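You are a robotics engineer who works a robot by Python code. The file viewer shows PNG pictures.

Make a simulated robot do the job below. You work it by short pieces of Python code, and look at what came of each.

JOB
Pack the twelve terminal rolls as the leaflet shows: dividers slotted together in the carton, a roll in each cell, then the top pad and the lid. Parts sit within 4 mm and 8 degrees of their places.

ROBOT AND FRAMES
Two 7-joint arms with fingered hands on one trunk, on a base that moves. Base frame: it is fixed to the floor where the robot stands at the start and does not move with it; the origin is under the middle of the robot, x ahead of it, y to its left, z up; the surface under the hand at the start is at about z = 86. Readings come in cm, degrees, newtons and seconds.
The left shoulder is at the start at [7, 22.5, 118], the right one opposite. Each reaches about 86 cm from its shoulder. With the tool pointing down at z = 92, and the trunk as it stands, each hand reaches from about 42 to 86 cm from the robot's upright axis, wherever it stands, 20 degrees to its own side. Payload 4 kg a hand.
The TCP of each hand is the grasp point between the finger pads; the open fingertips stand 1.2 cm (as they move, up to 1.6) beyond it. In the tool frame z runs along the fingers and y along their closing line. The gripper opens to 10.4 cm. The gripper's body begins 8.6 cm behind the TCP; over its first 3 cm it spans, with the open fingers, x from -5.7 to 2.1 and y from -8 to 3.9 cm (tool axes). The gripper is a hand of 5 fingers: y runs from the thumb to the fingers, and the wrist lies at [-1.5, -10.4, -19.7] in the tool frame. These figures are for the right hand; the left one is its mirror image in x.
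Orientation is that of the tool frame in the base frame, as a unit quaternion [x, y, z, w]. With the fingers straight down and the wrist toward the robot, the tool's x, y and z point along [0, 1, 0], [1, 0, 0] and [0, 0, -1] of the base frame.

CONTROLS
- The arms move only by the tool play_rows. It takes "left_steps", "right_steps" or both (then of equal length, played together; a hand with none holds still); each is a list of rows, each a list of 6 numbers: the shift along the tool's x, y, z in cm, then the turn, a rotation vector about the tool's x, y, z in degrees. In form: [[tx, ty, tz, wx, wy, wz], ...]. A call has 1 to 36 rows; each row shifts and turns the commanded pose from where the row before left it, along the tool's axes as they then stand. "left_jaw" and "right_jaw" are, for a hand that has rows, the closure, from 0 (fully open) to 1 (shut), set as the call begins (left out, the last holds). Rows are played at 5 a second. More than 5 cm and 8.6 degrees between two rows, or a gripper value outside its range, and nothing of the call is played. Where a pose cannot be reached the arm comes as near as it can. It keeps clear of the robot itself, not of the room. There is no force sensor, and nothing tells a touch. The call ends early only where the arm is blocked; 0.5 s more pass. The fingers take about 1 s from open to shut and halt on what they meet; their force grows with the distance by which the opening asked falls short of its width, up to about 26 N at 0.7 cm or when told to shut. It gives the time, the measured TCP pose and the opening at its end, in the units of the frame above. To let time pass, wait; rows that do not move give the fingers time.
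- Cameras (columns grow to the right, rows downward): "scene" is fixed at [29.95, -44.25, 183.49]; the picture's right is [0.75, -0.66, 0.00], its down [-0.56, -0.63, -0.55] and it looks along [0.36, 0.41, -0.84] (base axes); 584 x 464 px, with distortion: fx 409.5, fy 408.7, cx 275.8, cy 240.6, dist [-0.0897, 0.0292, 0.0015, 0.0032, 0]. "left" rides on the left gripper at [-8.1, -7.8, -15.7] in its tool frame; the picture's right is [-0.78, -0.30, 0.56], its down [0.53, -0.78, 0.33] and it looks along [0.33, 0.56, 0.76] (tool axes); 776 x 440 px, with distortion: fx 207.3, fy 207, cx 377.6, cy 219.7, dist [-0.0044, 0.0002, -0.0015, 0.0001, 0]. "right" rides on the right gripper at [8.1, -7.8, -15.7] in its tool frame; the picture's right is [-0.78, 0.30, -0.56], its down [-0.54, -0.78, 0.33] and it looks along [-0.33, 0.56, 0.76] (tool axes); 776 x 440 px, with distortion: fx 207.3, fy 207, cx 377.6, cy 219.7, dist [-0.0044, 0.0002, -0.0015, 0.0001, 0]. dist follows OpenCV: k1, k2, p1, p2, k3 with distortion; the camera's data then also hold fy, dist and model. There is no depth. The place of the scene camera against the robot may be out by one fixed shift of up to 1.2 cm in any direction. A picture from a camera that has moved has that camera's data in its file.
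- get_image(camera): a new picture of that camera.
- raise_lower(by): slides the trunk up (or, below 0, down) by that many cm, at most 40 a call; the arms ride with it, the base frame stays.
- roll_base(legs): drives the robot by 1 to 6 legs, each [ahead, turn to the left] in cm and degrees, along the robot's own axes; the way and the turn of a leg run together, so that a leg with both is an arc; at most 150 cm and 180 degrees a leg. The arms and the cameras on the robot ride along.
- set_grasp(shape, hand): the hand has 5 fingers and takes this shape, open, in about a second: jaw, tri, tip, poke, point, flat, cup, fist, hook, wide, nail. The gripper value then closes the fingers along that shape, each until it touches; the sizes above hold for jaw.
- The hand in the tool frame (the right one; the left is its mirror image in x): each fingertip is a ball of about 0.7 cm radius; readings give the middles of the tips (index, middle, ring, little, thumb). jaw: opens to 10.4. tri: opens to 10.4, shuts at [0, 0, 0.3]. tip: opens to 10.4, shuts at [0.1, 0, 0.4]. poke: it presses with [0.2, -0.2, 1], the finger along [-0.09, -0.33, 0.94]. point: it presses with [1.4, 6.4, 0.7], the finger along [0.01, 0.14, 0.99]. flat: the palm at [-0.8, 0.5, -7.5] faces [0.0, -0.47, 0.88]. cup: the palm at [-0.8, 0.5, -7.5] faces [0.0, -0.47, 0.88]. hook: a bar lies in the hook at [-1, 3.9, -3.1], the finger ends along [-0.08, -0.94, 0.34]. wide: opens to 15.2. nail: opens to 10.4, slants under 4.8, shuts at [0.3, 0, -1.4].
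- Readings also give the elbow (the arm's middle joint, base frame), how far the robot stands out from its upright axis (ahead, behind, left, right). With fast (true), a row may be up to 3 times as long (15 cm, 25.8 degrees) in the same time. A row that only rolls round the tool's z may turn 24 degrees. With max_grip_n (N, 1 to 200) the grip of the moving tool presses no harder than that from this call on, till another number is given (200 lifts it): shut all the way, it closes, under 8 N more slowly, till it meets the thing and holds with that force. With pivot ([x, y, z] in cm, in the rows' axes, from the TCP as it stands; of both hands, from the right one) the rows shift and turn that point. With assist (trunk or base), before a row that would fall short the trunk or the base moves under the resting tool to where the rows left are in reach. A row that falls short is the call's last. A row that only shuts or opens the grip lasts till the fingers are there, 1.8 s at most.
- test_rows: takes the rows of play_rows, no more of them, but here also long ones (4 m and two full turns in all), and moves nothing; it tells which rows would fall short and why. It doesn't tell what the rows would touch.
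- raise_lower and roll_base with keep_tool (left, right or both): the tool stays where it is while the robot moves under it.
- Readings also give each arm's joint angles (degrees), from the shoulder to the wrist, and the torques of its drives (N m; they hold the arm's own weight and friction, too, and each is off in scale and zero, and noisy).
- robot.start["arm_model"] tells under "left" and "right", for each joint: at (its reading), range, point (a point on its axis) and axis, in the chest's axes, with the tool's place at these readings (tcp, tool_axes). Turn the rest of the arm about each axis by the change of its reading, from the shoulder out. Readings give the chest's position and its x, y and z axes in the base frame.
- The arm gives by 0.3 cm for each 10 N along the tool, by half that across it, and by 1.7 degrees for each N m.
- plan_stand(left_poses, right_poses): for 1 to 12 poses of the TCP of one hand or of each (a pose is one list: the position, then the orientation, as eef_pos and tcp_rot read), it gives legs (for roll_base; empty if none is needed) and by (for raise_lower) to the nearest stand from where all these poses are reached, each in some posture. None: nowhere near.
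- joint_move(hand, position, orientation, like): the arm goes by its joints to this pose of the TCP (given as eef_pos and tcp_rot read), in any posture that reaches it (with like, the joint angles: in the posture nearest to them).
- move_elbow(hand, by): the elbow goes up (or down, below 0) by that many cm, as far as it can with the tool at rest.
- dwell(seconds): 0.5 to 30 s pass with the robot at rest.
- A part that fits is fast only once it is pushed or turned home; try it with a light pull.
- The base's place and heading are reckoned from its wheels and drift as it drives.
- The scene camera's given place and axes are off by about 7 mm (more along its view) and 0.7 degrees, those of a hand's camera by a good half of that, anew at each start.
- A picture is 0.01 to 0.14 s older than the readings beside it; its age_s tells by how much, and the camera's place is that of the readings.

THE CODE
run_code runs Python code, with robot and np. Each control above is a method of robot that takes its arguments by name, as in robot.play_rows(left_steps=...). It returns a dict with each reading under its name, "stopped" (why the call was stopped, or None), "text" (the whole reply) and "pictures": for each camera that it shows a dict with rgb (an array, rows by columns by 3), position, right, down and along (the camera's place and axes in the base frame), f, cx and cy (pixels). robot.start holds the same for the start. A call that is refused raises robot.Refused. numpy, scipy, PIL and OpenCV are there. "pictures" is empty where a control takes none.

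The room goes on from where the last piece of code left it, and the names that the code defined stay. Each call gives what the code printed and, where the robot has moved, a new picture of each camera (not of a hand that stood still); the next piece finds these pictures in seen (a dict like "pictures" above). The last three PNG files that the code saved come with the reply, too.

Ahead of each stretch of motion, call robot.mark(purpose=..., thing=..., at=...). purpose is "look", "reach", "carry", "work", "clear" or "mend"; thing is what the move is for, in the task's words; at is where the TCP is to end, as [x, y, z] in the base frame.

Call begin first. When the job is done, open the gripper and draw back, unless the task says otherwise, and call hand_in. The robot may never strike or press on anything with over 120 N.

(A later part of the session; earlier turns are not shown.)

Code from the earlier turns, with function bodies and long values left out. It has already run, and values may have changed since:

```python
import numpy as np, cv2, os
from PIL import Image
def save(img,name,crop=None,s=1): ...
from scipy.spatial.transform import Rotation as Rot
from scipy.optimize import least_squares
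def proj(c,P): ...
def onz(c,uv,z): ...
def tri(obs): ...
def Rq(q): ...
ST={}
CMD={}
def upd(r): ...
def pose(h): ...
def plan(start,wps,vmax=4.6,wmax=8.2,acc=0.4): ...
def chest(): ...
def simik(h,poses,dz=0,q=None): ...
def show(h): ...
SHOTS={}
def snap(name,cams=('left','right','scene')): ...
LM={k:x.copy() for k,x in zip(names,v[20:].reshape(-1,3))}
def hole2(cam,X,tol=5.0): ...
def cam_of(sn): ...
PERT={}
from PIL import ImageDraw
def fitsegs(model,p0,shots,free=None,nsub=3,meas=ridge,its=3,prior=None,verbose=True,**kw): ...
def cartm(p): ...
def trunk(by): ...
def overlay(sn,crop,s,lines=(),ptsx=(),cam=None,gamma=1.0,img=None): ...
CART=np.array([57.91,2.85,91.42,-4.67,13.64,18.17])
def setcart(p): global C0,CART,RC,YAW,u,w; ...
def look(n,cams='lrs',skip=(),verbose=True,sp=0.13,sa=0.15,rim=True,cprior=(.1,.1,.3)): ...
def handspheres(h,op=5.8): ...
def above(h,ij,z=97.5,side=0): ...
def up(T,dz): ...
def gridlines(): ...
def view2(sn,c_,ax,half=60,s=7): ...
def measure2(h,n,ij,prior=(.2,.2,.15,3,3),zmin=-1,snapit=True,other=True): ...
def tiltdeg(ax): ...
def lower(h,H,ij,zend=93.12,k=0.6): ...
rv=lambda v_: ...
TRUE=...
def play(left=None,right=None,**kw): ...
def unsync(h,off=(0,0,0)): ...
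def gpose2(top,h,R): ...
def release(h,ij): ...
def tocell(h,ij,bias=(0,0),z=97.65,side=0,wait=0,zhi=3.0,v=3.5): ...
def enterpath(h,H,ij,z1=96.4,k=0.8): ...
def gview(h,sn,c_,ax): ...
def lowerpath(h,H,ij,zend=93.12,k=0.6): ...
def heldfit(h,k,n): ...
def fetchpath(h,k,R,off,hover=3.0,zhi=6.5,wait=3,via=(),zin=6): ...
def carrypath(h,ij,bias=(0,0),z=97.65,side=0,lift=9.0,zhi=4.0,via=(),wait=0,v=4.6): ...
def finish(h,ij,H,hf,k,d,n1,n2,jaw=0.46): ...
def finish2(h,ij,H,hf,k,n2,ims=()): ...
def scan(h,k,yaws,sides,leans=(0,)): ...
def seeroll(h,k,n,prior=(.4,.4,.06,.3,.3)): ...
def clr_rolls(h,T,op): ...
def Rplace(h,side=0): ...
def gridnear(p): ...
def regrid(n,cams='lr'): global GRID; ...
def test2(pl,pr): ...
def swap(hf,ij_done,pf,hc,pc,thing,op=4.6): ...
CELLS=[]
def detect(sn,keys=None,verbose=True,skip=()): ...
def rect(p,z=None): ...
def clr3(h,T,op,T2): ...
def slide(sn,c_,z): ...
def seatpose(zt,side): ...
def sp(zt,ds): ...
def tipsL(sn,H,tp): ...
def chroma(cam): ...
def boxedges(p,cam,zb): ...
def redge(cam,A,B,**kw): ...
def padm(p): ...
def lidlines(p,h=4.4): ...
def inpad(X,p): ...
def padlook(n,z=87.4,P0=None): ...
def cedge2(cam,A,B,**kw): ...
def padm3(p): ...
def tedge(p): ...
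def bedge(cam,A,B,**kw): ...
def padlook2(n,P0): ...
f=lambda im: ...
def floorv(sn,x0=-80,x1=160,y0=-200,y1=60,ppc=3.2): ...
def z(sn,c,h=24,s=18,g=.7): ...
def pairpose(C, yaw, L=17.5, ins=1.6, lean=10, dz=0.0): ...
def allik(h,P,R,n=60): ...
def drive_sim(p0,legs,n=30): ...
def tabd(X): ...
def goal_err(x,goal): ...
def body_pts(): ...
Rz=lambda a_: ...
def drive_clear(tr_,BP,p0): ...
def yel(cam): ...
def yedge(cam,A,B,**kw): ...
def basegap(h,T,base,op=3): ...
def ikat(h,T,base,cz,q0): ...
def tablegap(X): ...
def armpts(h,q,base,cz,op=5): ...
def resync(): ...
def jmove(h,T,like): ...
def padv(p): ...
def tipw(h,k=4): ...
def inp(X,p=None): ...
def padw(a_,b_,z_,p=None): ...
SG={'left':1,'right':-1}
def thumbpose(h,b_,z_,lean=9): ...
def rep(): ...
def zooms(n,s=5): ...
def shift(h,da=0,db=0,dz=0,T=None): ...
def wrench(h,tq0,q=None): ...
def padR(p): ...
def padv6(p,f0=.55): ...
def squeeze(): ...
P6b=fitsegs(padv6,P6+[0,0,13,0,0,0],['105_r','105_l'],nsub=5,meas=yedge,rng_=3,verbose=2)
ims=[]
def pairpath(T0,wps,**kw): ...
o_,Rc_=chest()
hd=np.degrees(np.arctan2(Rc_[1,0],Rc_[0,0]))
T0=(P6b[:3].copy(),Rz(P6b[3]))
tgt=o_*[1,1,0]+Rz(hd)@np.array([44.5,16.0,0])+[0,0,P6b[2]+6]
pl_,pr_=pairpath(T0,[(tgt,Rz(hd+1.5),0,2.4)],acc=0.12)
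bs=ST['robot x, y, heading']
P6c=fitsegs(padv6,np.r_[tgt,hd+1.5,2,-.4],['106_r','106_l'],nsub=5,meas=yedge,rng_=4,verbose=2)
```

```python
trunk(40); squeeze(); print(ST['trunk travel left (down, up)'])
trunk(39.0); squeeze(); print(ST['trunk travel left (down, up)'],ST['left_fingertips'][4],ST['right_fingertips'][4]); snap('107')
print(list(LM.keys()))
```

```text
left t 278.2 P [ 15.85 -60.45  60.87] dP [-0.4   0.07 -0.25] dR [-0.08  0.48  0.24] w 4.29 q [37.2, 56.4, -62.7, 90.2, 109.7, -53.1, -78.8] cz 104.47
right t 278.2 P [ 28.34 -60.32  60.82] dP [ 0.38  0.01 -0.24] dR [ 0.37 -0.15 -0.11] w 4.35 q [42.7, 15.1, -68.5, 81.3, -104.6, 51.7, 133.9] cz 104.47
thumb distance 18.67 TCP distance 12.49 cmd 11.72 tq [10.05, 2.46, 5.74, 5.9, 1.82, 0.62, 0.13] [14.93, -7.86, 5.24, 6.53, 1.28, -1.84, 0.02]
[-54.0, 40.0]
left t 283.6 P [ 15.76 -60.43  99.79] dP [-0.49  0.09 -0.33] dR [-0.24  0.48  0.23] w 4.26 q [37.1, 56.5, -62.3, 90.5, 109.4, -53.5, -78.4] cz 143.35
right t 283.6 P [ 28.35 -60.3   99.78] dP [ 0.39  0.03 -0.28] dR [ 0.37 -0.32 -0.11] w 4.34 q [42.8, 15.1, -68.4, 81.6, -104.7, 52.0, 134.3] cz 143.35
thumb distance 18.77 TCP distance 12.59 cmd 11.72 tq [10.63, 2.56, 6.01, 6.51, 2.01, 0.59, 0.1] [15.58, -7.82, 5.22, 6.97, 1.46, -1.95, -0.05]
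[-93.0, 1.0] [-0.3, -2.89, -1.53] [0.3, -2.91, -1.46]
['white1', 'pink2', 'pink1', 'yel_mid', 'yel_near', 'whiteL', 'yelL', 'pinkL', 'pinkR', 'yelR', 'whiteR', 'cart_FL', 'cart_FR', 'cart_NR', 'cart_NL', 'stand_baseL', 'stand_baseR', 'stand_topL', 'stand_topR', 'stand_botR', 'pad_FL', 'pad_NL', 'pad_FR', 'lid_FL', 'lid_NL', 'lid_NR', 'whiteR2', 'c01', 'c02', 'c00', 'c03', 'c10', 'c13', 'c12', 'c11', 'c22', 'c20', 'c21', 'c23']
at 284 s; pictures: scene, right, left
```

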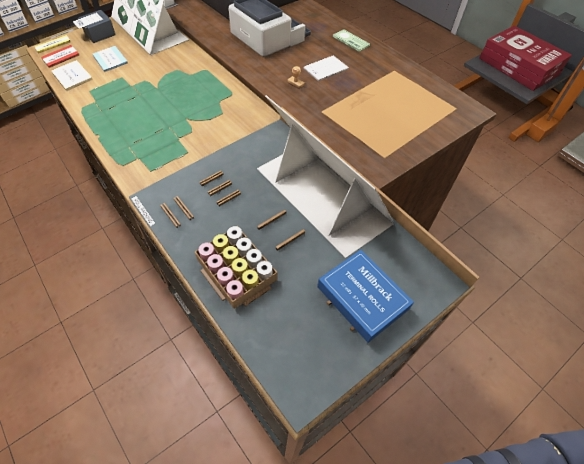

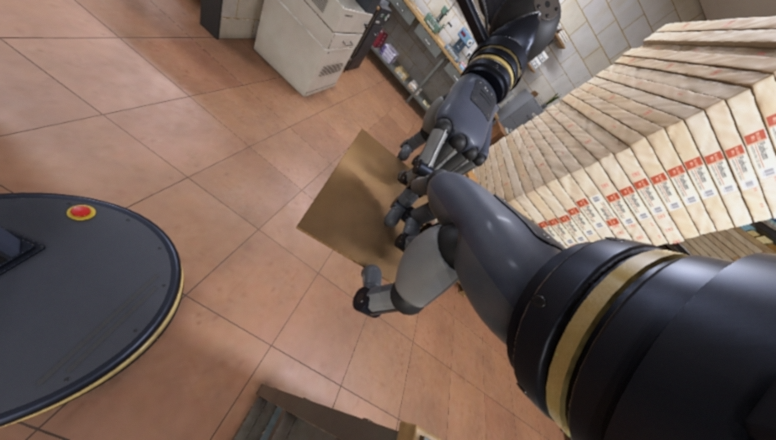

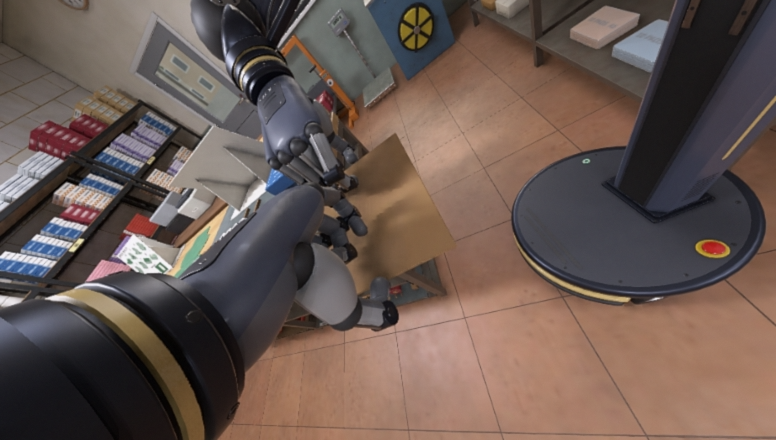

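```python
cam=cam_of('97_l'); g=cv2.GaussianBlur(cam['rgb'].astype(np.float32).mean(2),(0,0),0.7)
def xf(X,D):   # old frame -> present reckoned frame
    return (np.atleast_2d(X)-[58,3,0])@Rz(D[2]).T+[58+D[0],3+D[1],0]
L12=np.array([LM[k] for k in CELLS])
def score(D):
    uv=proj(cam,xf(L12,D)).astype(np.float32); uv2_=proj(cam,xf(L12+[1.3,0,0],D)).astype(np.float32); uv3=proj(cam,xf(L12+[0,1.3,0],D)).astype(np.float32); uv4=proj(cam,xf(L12-[0,1.3,0],D)).astype(np.float32); uv5=proj(cam,xf(L12-[1.3,0,0],D)).astype(np.float32)
    f_=lambda q_:cv2.remap(g,q_[:,0:1].copy(),q_[:,1:2].copy(),cv2.INTER_LINEAR).sum()
    return f_(uv)-(f_(uv2_)+f_(uv3)+f_(uv4)+f_(uv5))/4
best=min(((score([a_,b_,c_]),a_,b_,c_) for a_ in np.arange(-7,4,.3) for b_ in np.arange(-6,6,.3) for c_ in np.arange(-4,3,1.)))
from scipy.optimize import minimize
D97=minimize(score,best[1:],method='Nelder-Mead').x; print(best,D97, 'pad old->',xf([62.3,-59.9,0],D97))
def inv_xf(X,D): return (np.atleast_2d(X)-[58+D[0],3+D[1],0])@Rz(D[2])+[58,3,0]
bs=np.array(ST['robot x, y, heading']); bo=inv_xf([bs[0],bs[1],0],D97)[0]; bo=[bo[0],bo[1],bs[2]-D97[2]]; print('base in old frame',bo)
def gerr(x): 
    e_=drive_sim(bo,[[0,x[0]],[x[1],x[2]]])[-1]; return e_-[4.0,-48,86]
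x=least_squares(gerr,[66,68,-70]).x; legs=[[0,round(float(x[0]),1)],[round(float(x[1]),1),round(float(x[2]),1)]]; print(legs)
tr_=drive_sim(bo,legs+[[30,0],[10,-92]]); print(tr_[-1],'table',tabd(tr_).min()-27)
BP=body_pts(); print(drive_clear(tr_,BP,bs))
A=floorv('107_r',-140,80,-200,40,3.2); Image.fromarray(A).save('fl107.png')
```

```text
(np.float32(-1963.8066), np.float64(-2.5000000000000027), np.float64(-1.8000000000000025), np.float64(-2.0)) [-2.33 -1.72 -2.02] pad old-> [[ 57.76 -61.74   0.  ]]
base in old frame [np.float64(43.050877921872186), np.float64(-104.24914461663008), np.float64(91.1166599747238)]
[[0, 72.4], [74.0, -77.5]]
[ 12.94 -12.29  -5.98] table 4.299205499209318
{'table': np.float64(10.6), 'panel': np.float64(22.2), 'gusset': np.float64(24.2), 'rail': np.float64(41.0), 'carton': np.float64(6.3), 'lid': np.float64(12.7), 'rolls': np.float64(4.7), 'ymin@x>40': np.float64(-102.42533086818787), 'xmin': np.float64(-52.29700261079967)}
at 284 s; pictures: fl107.png
```

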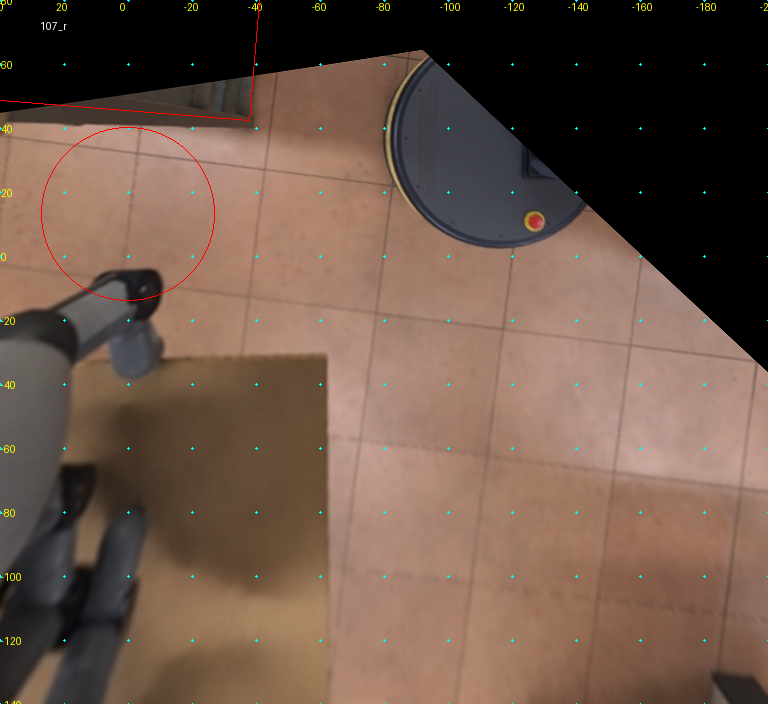

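```python
for sn,pts in (('99_r',[(482,140),(500,170),(515,185),(540,210)]),('98_r',[(450,160),(470,183),(490,195),(530,215)]),('100_r',[(493,135),(520,160)])):
    print(sn,inv_xf(onz(cam_of(sn),np.array(pts,float),0.),D97).round(0).tolist())
p_,e_=tri([(cam_of('99_r'),np.array([603.,70])),(cam_of('98_r'),np.array([552.,108])),(cam_of('100_r'),np.array([640.,48]))]); print('roll top',inv_xf(p_,D97),e_)
save(SHOTS['107_r']['rgb'],'v107r.png',s=1.6)
for th in (100,120,140,163):
    X=(BP[:,:3]-[bs[0],bs[1],0])@Rz(th-bs[2]).T+[bo[0],bo[1],0]; i=X[:,0].argmin(); print(th,X[i].round())
for (x_,y_,t_) in tr_[30::8]:
    X=(BP[:,:3]-[bs[0],bs[1],0])@Rz(t_-bs[2]).T+[x_,y_,0]; i=X[:,0].argmin(); print(round(t_),X[i].round(),end='; ')
```

```text
99_r [[-115.0, -2.0, 0.0], [-89.0, 20.0, 0.0], [-98.0, 43.0, 0.0], [-114.0, 91.0, 0.0]]
98_r [[-97.0, -11.0, 0.0], [-95.0, 17.0, -0.0], [-117.0, 50.0, 0.0], [-198.0, 157.0, 0.0]]
100_r [[-89.0, -7.0, 0.0], [-130.0, 42.0, 0.0]]
roll top [[-79.73  -2.23  68.61]] [array([3.2, 0.1]), array([-0.4,  0.7]), array([-3., -1.])]
100 [ -8. -93. 128.]
120 [-10. -82. 118.]
140 [ -14. -102.  118.]
163 [ -11. -125.  118.]
164 [ -11. -125.  118.]; 143 [-32. -96. 118.]; 122 [-42. -61. 118.]; 102 [-47. -53. 128.]; 86 [-43. -23. 128.]; 86 [-43. -15. 128.]; 86 [-42.  -7. 128.]; 86 [-42.   1. 128.]; 74 [-35.  16. 128.]; 49 [-17.  32. 128.]; 25 [  7.  10. 143.]; 0 [ 19.  10. 143.];
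at 284 s; pictures: v107r.png
```

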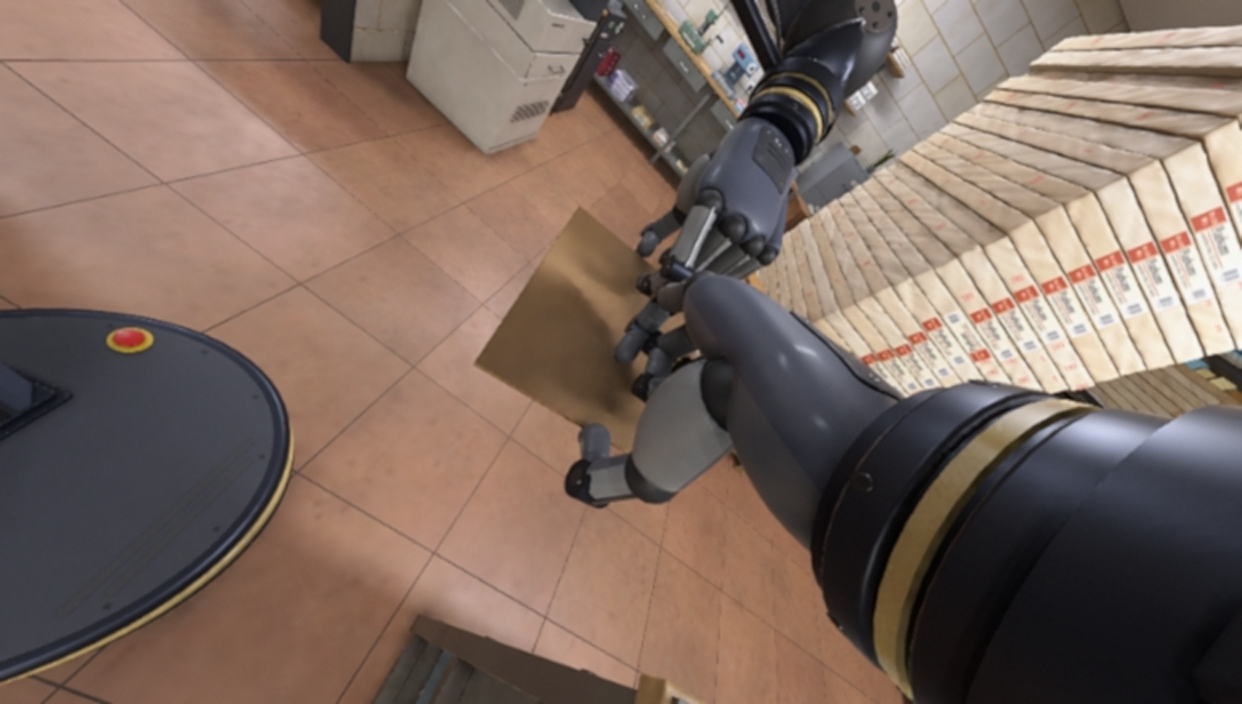

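```python
def pano(sn,az0=90,az1=200,el0=-60,el1=30,ppd=7):
    cam=cam_of(sn); az,el=np.meshgrid(np.radians(az1-(np.arange((az1-az0)*ppd)+.5)/ppd),np.radians(el1-(np.arange((el1-el0)*ppd)+.5)/ppd))
    d_=np.c_[(np.cos(az)*np.cos(el)).ravel(),(np.sin(az)*np.cos(el)).ravel(),np.sin(el).ravel()]
    uv=proj(cam,cam['position']+d_*100).astype(np.float32); uv[d_@cam['along']<=0.1]=-100
    im=cv2.remap(cam['rgb'],uv[:,0].reshape(az.shape),uv[:,1].reshape(az.shape),cv2.INTER_CUBIC); I=Image.fromarray(im); dd=ImageDraw.Draw(I)
    for a_ in range(az0,az1+1,5):
        X=(az1-a_)*ppd; dd.line([X,0,X,8],fill=(0,255,255)); dd.line([X,el1*ppd-4,X,el1*ppd+4],fill=(0,255,255))
        if a_%10==0: dd.text((X-8,10),str(a_),fill=(255,255,0)); dd.text((X-8,el1*ppd+6),str(a_),fill=(255,0,0))
    dd.text((5,30),sn+str(cam['position'].round(1)),fill=(255,255,255)); return np.array(I)
Image.fromarray(np.vstack([np.hstack([pano('98_r',el0=-40),pano('100_r',el0=-40)]),np.hstack([pano('106_r',el0=-40),pano('107_r',el0=-40)])])).save('pano.png')
```

```text
at 284 s; pictures: pano.png
```

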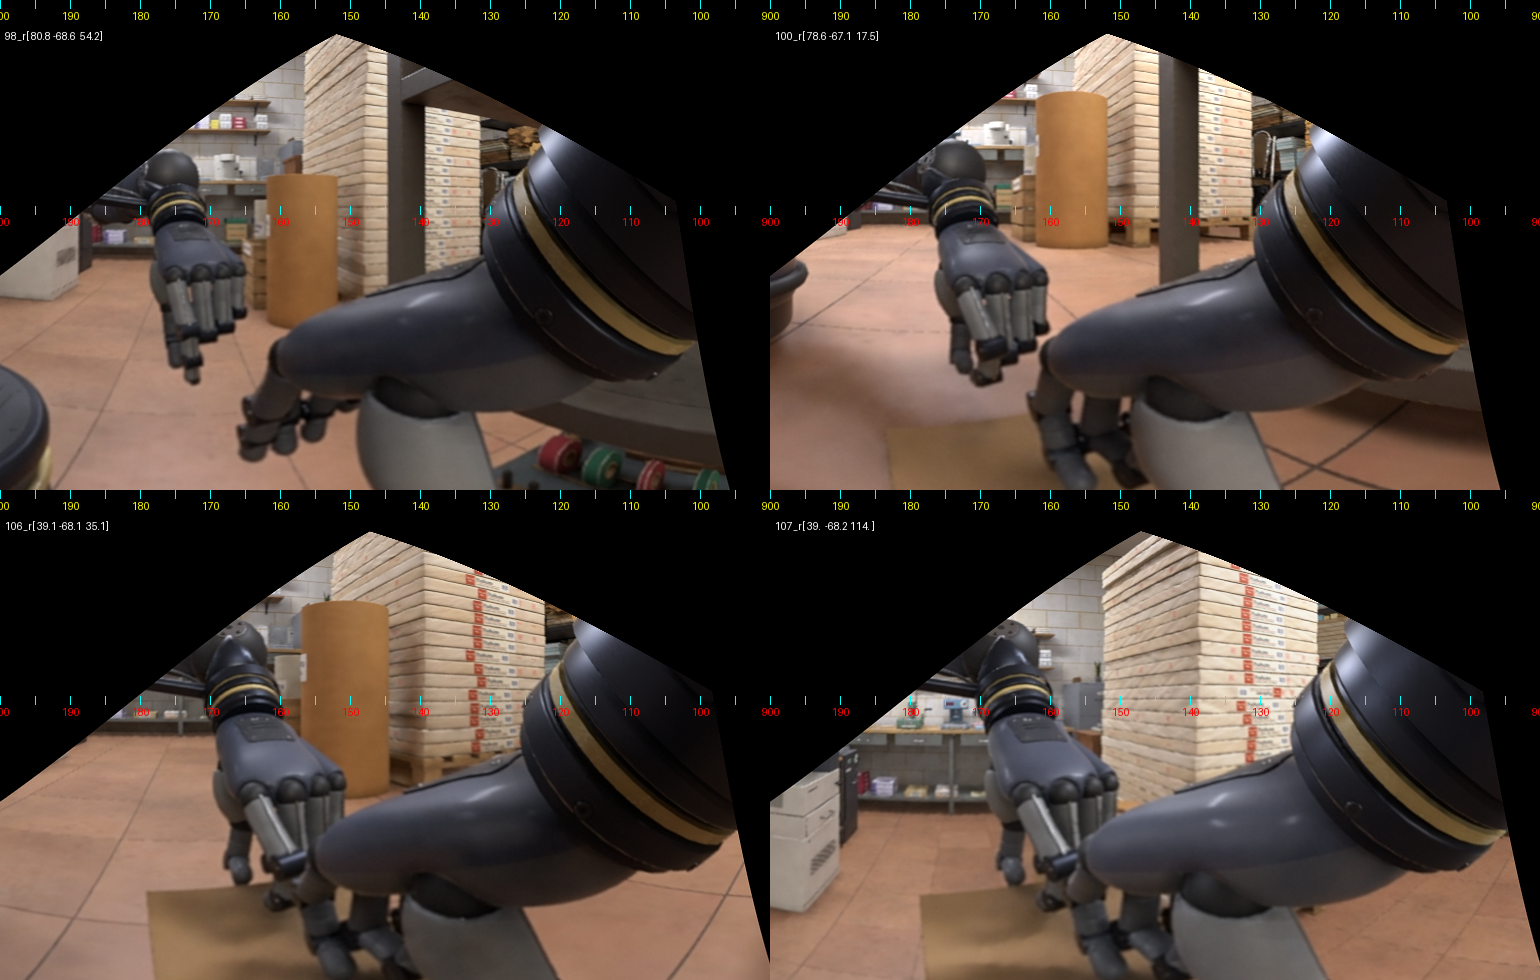

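```python
legs=[[0.0,72.4],[74.0,-77.5],[33.5,0.0],[5.0,-92.0]]; tr_=drive_sim(bo,legs); print(tr_[-1],tabd(tr_).min()-27)
def rel_to_chest():
    o,Rc=chest(); return {h:(Rc.T@(CMD[h][0]-o),Rc.T@CMD[h][1]) for h in SG}
def offs(): return {h:(pose(h)[1].T@(CMD[h][0]-pose(h)[0]),pose(h)[1].T@CMD[h][1]) for h in SG}
def bframe():
    o,Rc=chest(); b_=ST['robot x, y, heading']; hd=(np.degrees(np.arctan2(Rc[1,0],Rc[0,0])))
    return np.array([(o[0]+b_[0])/2,(o[1]+b_[1])/2,0]),Rz(hd)
def roll(legs):
    o0,R0=bframe(); r=upd(robot.roll_base(legs=legs)); o1,R1=bframe()
    for h in SG: CMD[h]=(o1+R1@R0.T@(CMD[h][0]-o0),R1@R0.T@CMD[h][1]); TRUE[h]=CMD[h]
    print(r['stopped'],r.get('cut short'),ST['robot x, y, heading']); show('left'); show('right'); return r
OF0=offs(); PADREL={h:(pose(h)[1].T@(P6c[:3]+[0,0,79]-pose(h)[0])) for h in SG}
robot.mark(purpose='carry',thing='top pad',at=[55.6,1.2,94.0])
roll(legs); squeeze(); print(ST['left_fingertips'][4],ST['right_fingertips'][4]); snap('108')
```

```text
[  9.75 -11.68  -5.98] 7.527115512208638
None leg 2 [6.12, -12.68, -4.9]
left t 320.9 P [52.55  5.68 99.99] dP [ 0.25  0.37 -0.13] dR [ 0.17  0.08 -0.02] w 4.23 q [36.8, 56.5, -61.9, 90.5, 109.8, -53.6, -78.8] cz 143.31
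right t 320.9 P [51.91 -6.71 99.77] dP [ 0.14 -0.31 -0.29] dR [-0.4  -0.07 -0.14] w 4.27 q [42.9, 15.1, -68.4, 81.6, -104.6, 52.2, 134.5] cz 143.31
thumb distance 18.49 TCP distance 12.41 cmd 11.72 tq [9.85, 2.19, 5.88, 5.8, 1.99, 0.69, 0.02] [15.38, -7.61, 5.29, 5.9, 1.27, -1.85, 0.11]
[-0.18, -2.85, -1.38] [0.15, -2.88, -1.39]
at 321 s; pictures: scene, right, left
```

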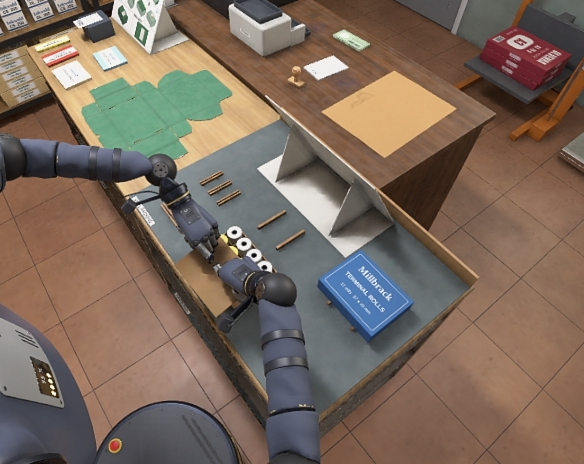

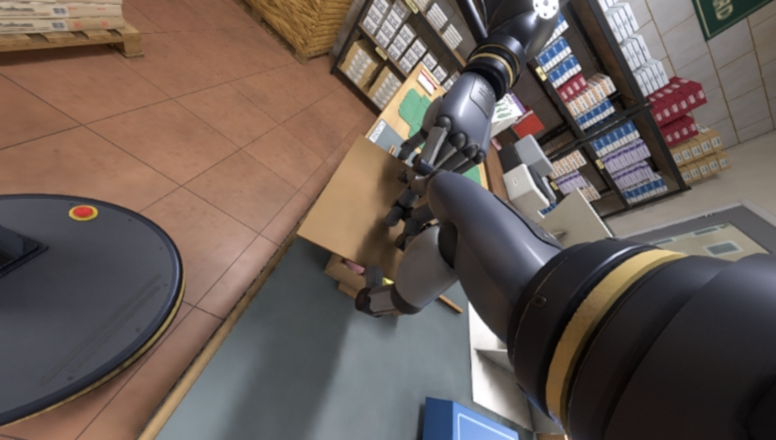

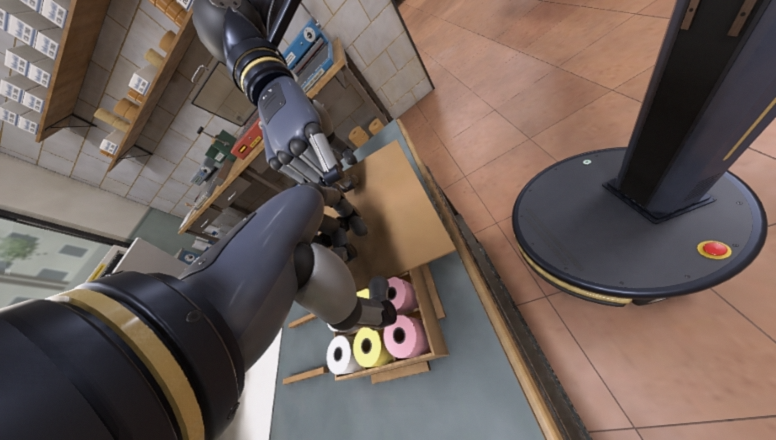

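```python
zooms('108')
cam=cam_of('108_l'); print({k:LM[k].round(2).tolist() for k in CELLS})
print(onz(cam,np.array([[399,336],[366,346],[338,355],[391,293]],float),93.13))
c0_=(pose('left')[0]+pose('right')[0])/2
def padv7(p):
    sg=padv6(p); return sg
GC={}
def gedge(cam,A,B,**kw):
    # strongest colour edge
    best=None
    for g_ in ('y','r'):
        m=yedge(cam,A,B,**kw) if g_=='y' else redge(cam,A,B,**kw)
        if m is not None and (best is None or m[3]*(1 if g_=='y' else .6)>best[0]): best=(m[3]*(1 if g_=='y' else .6),m)
    return None if best is None else best[1]
P8=fitsegs(padv6,[c0_[0]-.3,c0_[1],100.5,-3,0,0],['108_r','108_l'],nsub=5,meas=gedge,rng_=4,verbose=2)
```

```text
{'c01': [62.62, 4.76, 93.15], 'c02': [62.31, 0.27, 93.15], 'c00': [63.05, 9.33, 93.15], 'c03': [61.96, -4.28, 93.15], 'c10': [58.48, 9.72, 93.15], 'c13': [57.54, -3.87, 93.15], 'c12': [57.73, 0.63, 93.15], 'c11': [58.25, 5.06, 93.15], 'c22': [53.33, 0.99, 93.15], 'c20': [54.15, 10.12, 93.15], 'c21': [53.72, 5.67, 93.15], 'c23': [52.76, -3.61, 93.15]}
[[56.21 10.63 93.13]
 [60.61 10.13 93.13]
 [64.94  9.7  93.13]
 [55.66  6.13 93.13]]
p [ 51.93  -0.62 100.33  -3.55  -9.14   0.58] sd [0.01 0.01 0.02 0.09 0.32 0.07] n 30 med|r| 0.16
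  108_r [(0, 0.11), (0, -0.44), (0, -0.15), (0, 0.09), (0, 0.04), (1, -0.05), (1, 0.18), (1, 0.47), (1, 0.67), (1, 1.67), (2, -0.05), (2, 0.34), (2, -0.61), (2, -0.46), (2, 0.11)]
  108_l [(0, -0.57), (0, -0.02), (0, 0.02), (0, 0.01), (0, 0.06), (1, -1.85), (1, -1.44), (1, -0.92), (1, -0.51), (1, -0.03), (2, -0.02), (2, 0.21), (2, 0.06), (2, -0.09), (2, -0.19)]
at 321 s; pictures: zz108.png
```

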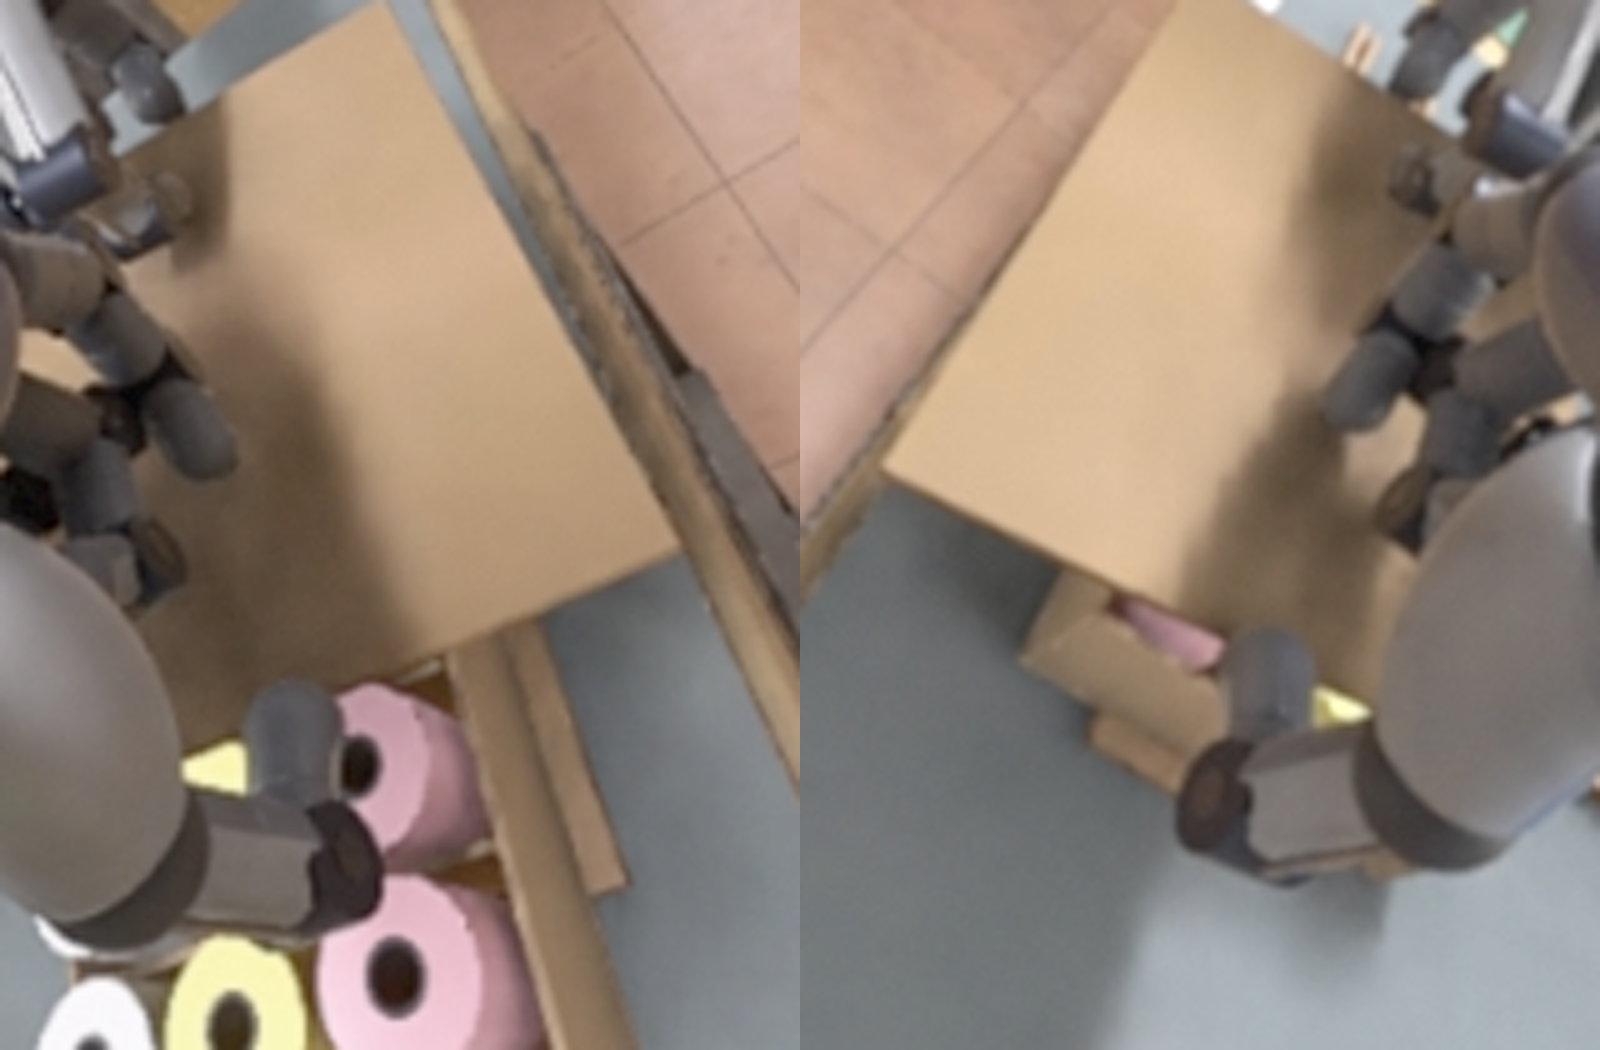

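```python
robot.mark(purpose='carry',thing='top pad',at=[59.9,3.3,94.0])
roll([[9.0,0.0]]); squeeze(); print(ST['left_fingertips'][4],ST['right_fingertips'][4]); snap('109')
zooms('109')
```

```text
None None [15.0, -13.7, -4.5]
left t 322.9 P [61.72  4.91 99.62] dP [ 0.31  0.64 -0.5 ] dR [0.29 0.33 0.21] w 4.21 q [36.7, 56.5, -61.9, 90.3, 109.9, -53.7, -78.9] cz 143.32
right t 322.9 P [61.16 -7.93 99.55] dP [ 0.29 -0.5  -0.51] dR [-0.39  0.17 -0.21] w 4.26 q [42.9, 15.2, -68.4, 81.5, -104.6, 52.2, 134.5] cz 143.32
thumb distance 18.88 TCP distance 12.85 cmd 11.72 tq [10.23, 5.74, 5.46, 4.27, 1.16, 0.26, 0.06] [15.2, -5.57, 5.04, 4.94, 0.96, -0.95, -0.11]
[-0.17, -2.78, -1.48] [0.04, -2.87, -1.49]
at 323 s; pictures: scene, right, left, zz109.png
```

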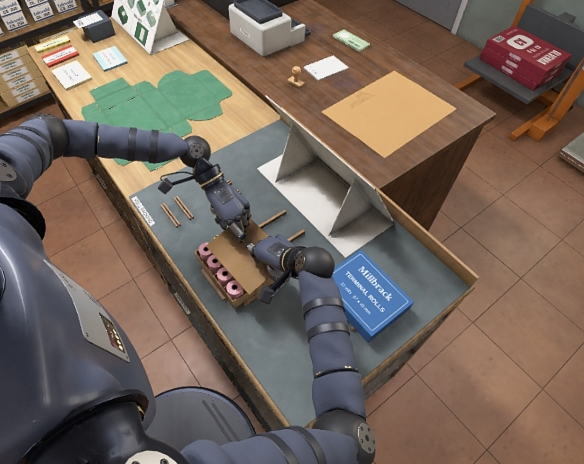

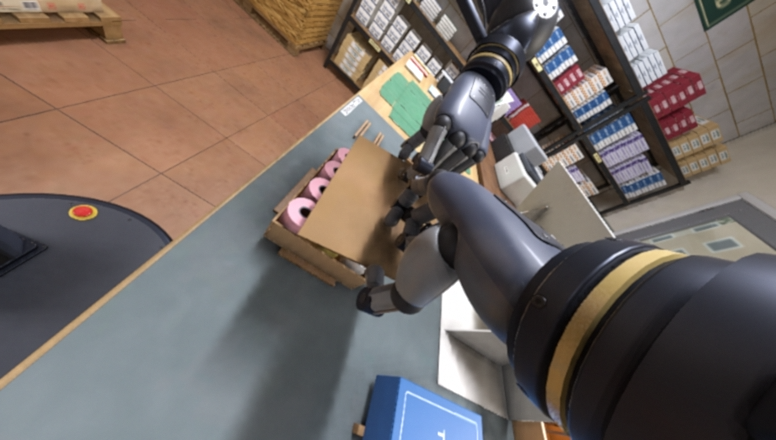

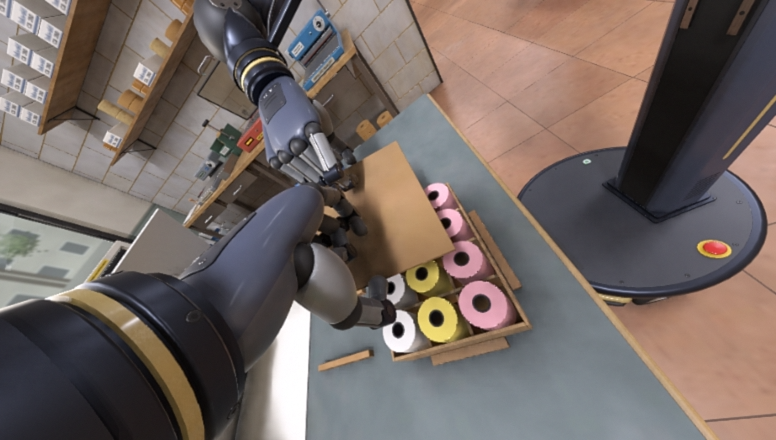

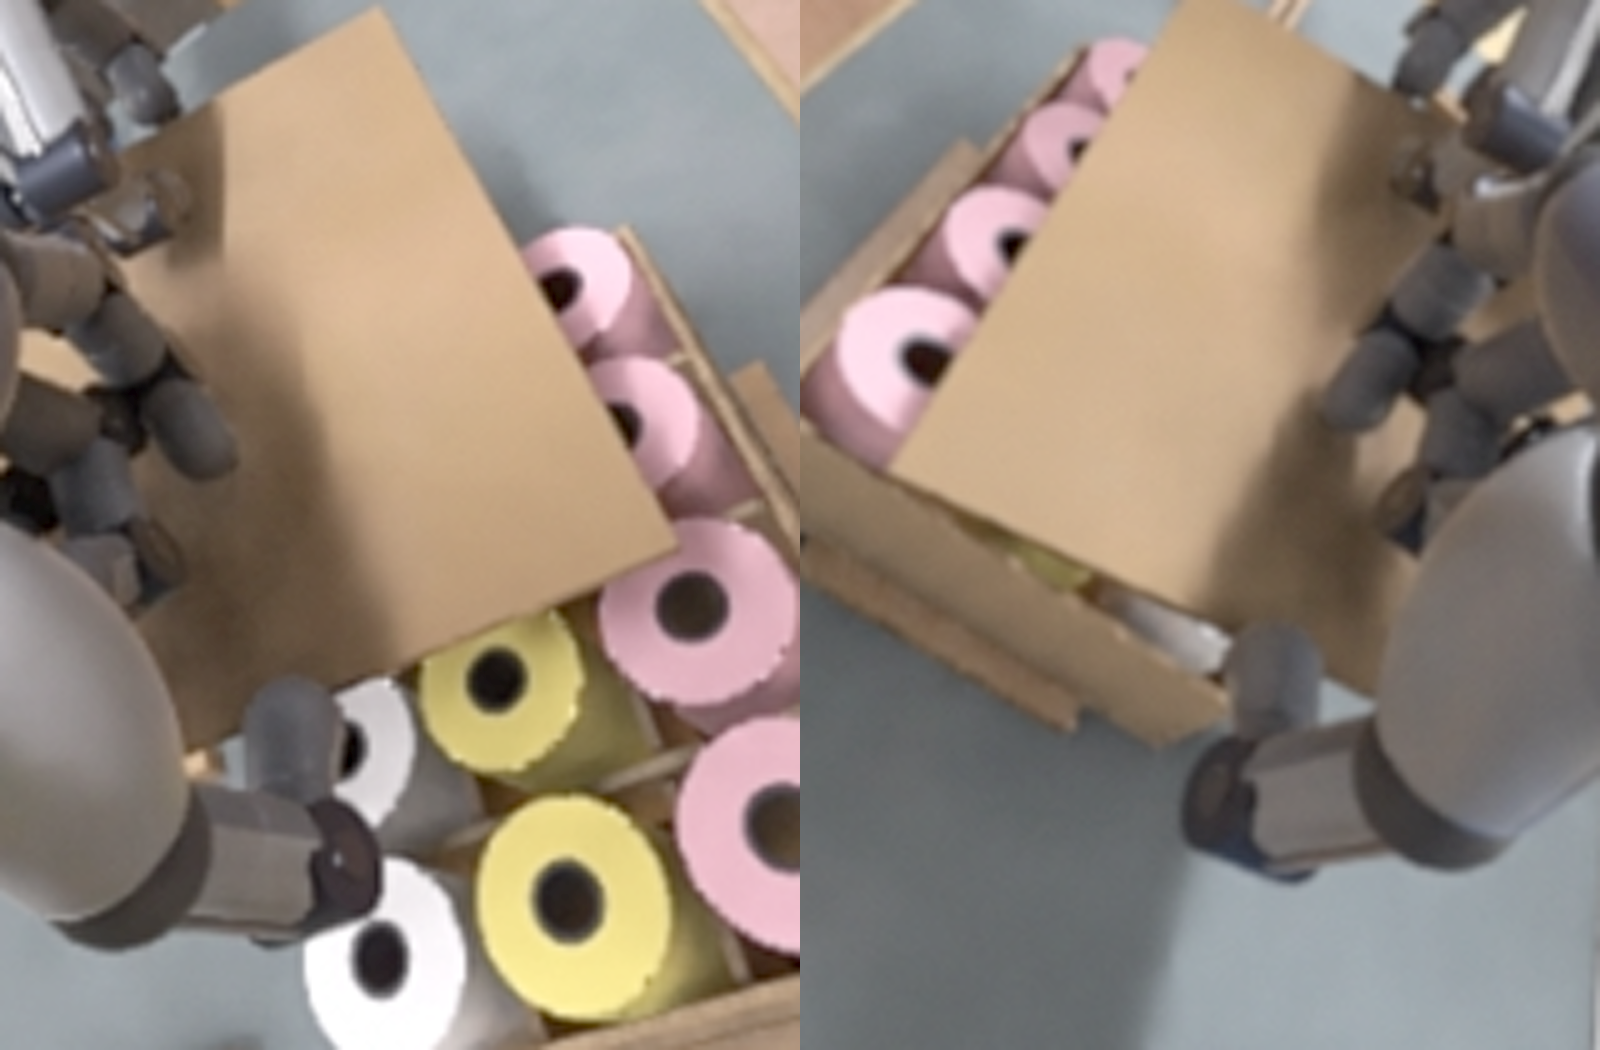

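```python
cam=cam_of('109_l'); D=np.array([2.0,0.45,-0.6]); 
for it in range(2):
    ob=[]
    for k in CELLS:
        h_=hole2(cam,xf(LM[k],D)[0])
        if h_ is not None and 0.55<h_[2]<0.78 and h_[1]>0.94: ob.append((k,h_[3]))
    D=least_squares(lambda d:np.concatenate([(xf(LM[k],d)[0]-X)[:2] for k,X in ob]),D).x
print(D,[(k,(xf(LM[k],D)[0]-X)[:2].round(2).tolist()) for k,X in ob])
DW=D.copy()   # old frame -> reckoned frame
def to_old_r(r):
    R_=Rz(-DW[2]); r=dict(r)
    for h in SG:
        if h+'_eef_pos' in r:
            r[h+'_eef_pos']=inv_xf(r[h+'_eef_pos'],DW)[0].round(3).tolist(); r[h+'_tcp_rot']=Rot.from_matrix(R_@Rq(r[h+'_tcp_rot'])).as_quat().tolist(); r[h+'_elbow']=inv_xf(r[h+'_elbow'],DW)[0].round(2).tolist()
    if 'chest position' in r: r['chest position']=inv_xf(r['chest position'],DW)[0].round(2).tolist(); r['chest axes']=(np.array(r['chest axes'])@R_.T).tolist()
    if 'robot x, y, heading' in r:
        b_=r['robot x, y, heading']; r['robot x, y, heading']=inv_xf([b_[0],b_[1],0],DW)[0][:2].round(2).tolist()+[b_[2]-DW[2]]
    return r
def upd(r):
    r=to_old_r(r)
    for k,v_ in r.items():
        if k not in('pictures','text'): ST[k]=v_
    return r
def cam_old(c_):
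    c_['position']=inv_xf(c_['position'],DW)[0]
    for k in('right','down','along'): c_[k]=Rz(-DW[2])@np.array(c_[k])
def snap(name,cams=('left','right','scene')):
    for cn in cams:
        r=robot.get_image(camera=cn); c_=r['pictures'][cn]; c_['name']=cn
        if cn!='scene': cam_old(c_); c_['tool']=pose(cn)
        SHOTS[name+'_'+cn[0]]=c_
upd(dict(ST)); 
for h in SG: cam_old(SHOTS['109_'+h[0]]); SHOTS['109_'+h[0]]['tool']=pose(h)
resync(); print(ST['robot x, y, heading'],pose('left')[0],pose('right')[0],CART)
look('109'); print(PERT['109_l'],PERT['109_r'])
c0_=(pose('left')[0]+pose('right')[0])/2
P9=fitsegs(padv6,[c0_[0]-.3,c0_[1],100.1,-3,-9,0],['109_r','109_l'],nsub=5,meas=gedge,rng_=4,verbose=2)
Image.fromarray(np.hstack([overlay('109_l',(330,120,550,380),4,lines=[list(s_) for s_ in padv6(P9)+cartm(CART)],ptsx=[LM[k] for k in CELLS]),overlay('109_r',(240,100,460,360),4,lines=[list(s_) for s_ in padv6(P9)+cartm(CART)],ptsx=[LM[k] for k in CELLS])])).save('ov109.png')
```

```text
[ 2.21  0.33 -0.63] [('c10', [0.0, -0.0])]
[12.98, -14.52, np.float64(-3.874463798499712)] [59.49  4.6  99.62] [59.08 -8.25 99.55] [57.95  2.89 91.42 -4.76 13.64 18.17]
 look 109 carton [57.88  2.86 -4.76] {'109_l': (1, 0.1, 10, 0.1), '109_r': (0, 0, 2, 0.07), '109_s': (1, 0.24, 11, 0.3)}
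[-0.02 -0.07 -0.02 -0.22 -0.09 -0.21] [-0.01  0.02 -0.01 -0.01 -0.01 -0.01]
p [ 58.68  -1.53 100.3   -2.05 -10.44   0.21] sd [0.02 0.01 0.03 0.17 0.45 0.08] n 30 med|r| 0.26
  109_r [(0, 0.03), (0, -1.53), (0, -1.51), (0, -1.28), (0, -1.34), (1, 0.03), (1, 0.47), (1, 0.42), (1, -0.26), (1, -0.41), (2, -0.23), (2, -0.09), (2, 0.05), (2, -0.26), (2, 0.39)]
  109_l [(0, -0.27), (0, 0.1), (0, 0.07), (0, -0.1), (0, -0.19), (1, -0.98), (1, -0.71), (1, -0.01), (1, 1.74), (1, 2.3), (2, -0.09), (2, -0.17), (2, -0.42), (2, 0.01), (2, 0.16)]
at 323 s; pictures: ov109.png
```

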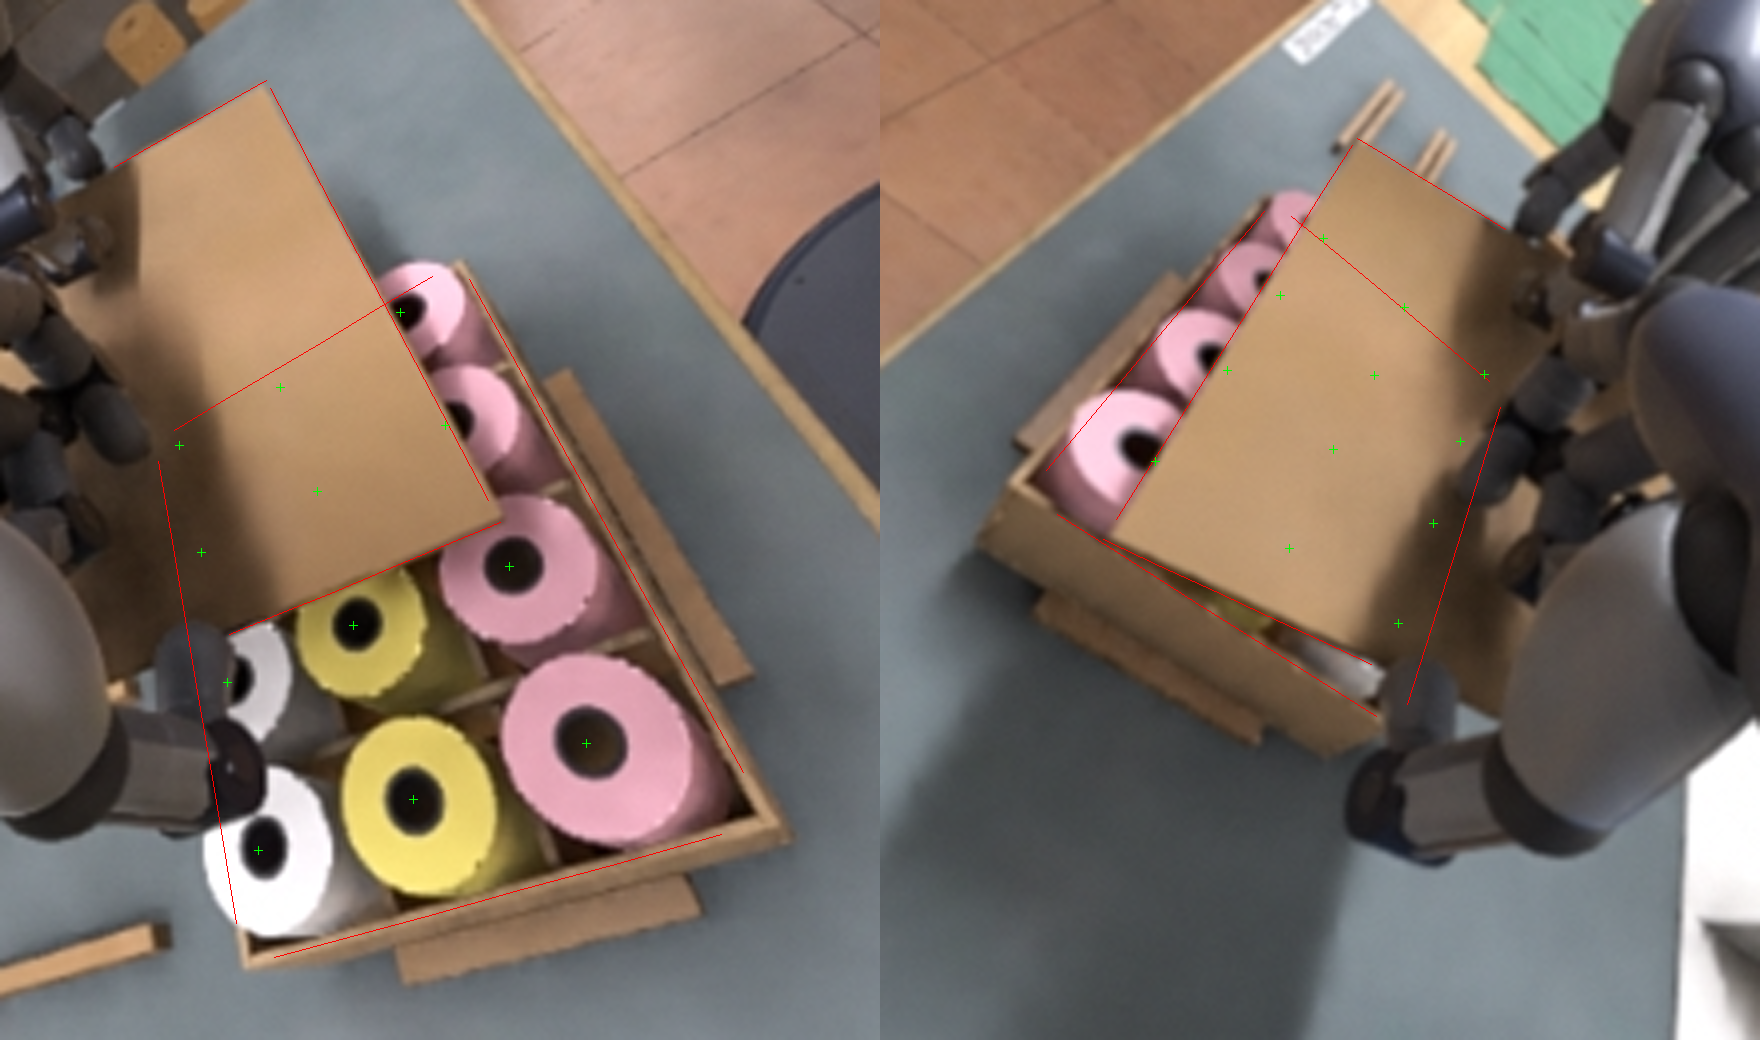

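```python
setcart([57.955,2.89,91.42,-4.75,13.64,18.17]); snap('110')
for sn in ('109_l','110_l','109_r','110_r','110_s'):
    PERT.pop(sn,None); cam=cam_of(sn); print(sn,cam['position'],SHOTS[sn].get('age_s'))
    for k in CELLS:
        h_=hole2(cam,LM[k])
        if h_ is not None: print('    ',k,round(h_[1],2),round(h_[2],2),(h_[3]-LM[k])[:2])
print(np.abs(SHOTS['109_r']['rgb'].astype(int)-SHOTS['110_r']['rgb']).mean(), cv2.phaseCorrelate(SHOTS['109_r']['rgb'][150:300,230:330,0].astype(np.float32),SHOTS['110_r']['rgb'][150:300,230:330,0].astype(np.float32)), cv2.phaseCorrelate(SHOTS['109_l']['rgb'][220:380,430:560,0].astype(np.float32),SHOTS['110_l']['rgb'][220:380,430:560,0].astype(np.float32)))
```

```text
109_l [ 50.87  14.9  114.27] 0.052
     c10 0.95 0.74 [-0.  0.]
     c11 0.91 0.73 [-0.13 -0.02]
     c20 0.92 0.75 [-0.06  0.  ]
     c21 0.86 0.79 [-0.11 -0.05]
     c23 0.85 0.64 [-0.26  0.13]
110_l [ 51.22  14.89 114.21] 0.051
     c10 0.94 0.74 [-0.12 -0.09]
     c11 0.89 0.75 [-0.27 -0.18]
     c22 0.81 0.63 [-0.41 -0.09]
     c20 0.92 0.76 [-0.21 -0.09]
     c21 0.86 0.8 [-0.22 -0.18]
     c23 0.85 0.75 [-0.22 -0.06]
109_r [ 50.63 -18.42 113.94] 0.026
     c22 0.81 0.45 [-0.73  0.15]
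     c23 0.9 0.68 [-0.49  0.15]
110_r [ 50.63 -18.42 113.94] 0.026
     c22 0.81 0.45 [-0.73  0.16]
     c23 0.91 0.67 [-0.49  0.15]
110_s [ 30.08 -44.9  183.9 ] 0.054
     c22 0.85 0.76 [ 0.17 -0.06]
     c20 0.93 0.65 [-0.01 -0.02]
     c21 0.95 0.69 [ 0.05 -0.05]
     c23 0.82 0.72 [ 0.16 -0.04]
1.7788513355201498 ((-0.019994318075120532, -0.04124966754233128), 0.9819544609069825) ((3.923948613286356, -1.9432780670490928), 0.7921225969438199)
at 323 s; pictures: none, as the robot has not moved
```

```python
r=upd(robot.dwell(seconds=0.5)); resync(); squeeze(); print(ST['robot x, y, heading'],ST['chest position'],pose('left')[0],pose('right')[0]); snap('111')
for sn in ('111_l','111_r'):
    cam=cam_of(sn); print(sn,cam['position'])
    for k in CELLS:
        h_=hole2(cam,LM[k])
        if h_ is not None: print('    ',k,round(h_[1],2),round(h_[2],2),(h_[3]-LM[k])[:2])
```

```text
thumb distance 18.76 TCP distance 12.82 cmd 12.82 tq [10.07, 5.96, 5.71, 4.22, 1.06, 0.37, 0.07] [15.34, -4.51, 5.08, 4.99, 0.78, -1.03, -0.02]
[12.97, -14.52, np.float64(-3.874463798499712)] [13.21, -14.39, 143.35] [59.24  4.63 99.74] [58.75 -8.18 99.62]
111_l [ 50.94  14.9  114.5 ]
     c10 0.94 0.74 [-0.16 -0.09]
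     c11 0.9 0.74 [-0.31 -0.18]
     c20 0.91 0.77 [-0.28 -0.07]
     c21 0.85 0.8 [-0.33 -0.19]
     c23 0.86 0.71 [-0.43 -0.14]
111_r [ 50.4  -18.58 114.06]
     c23 0.82 0.53 [-0.59  0.02]
at 324 s; pictures: scene
```

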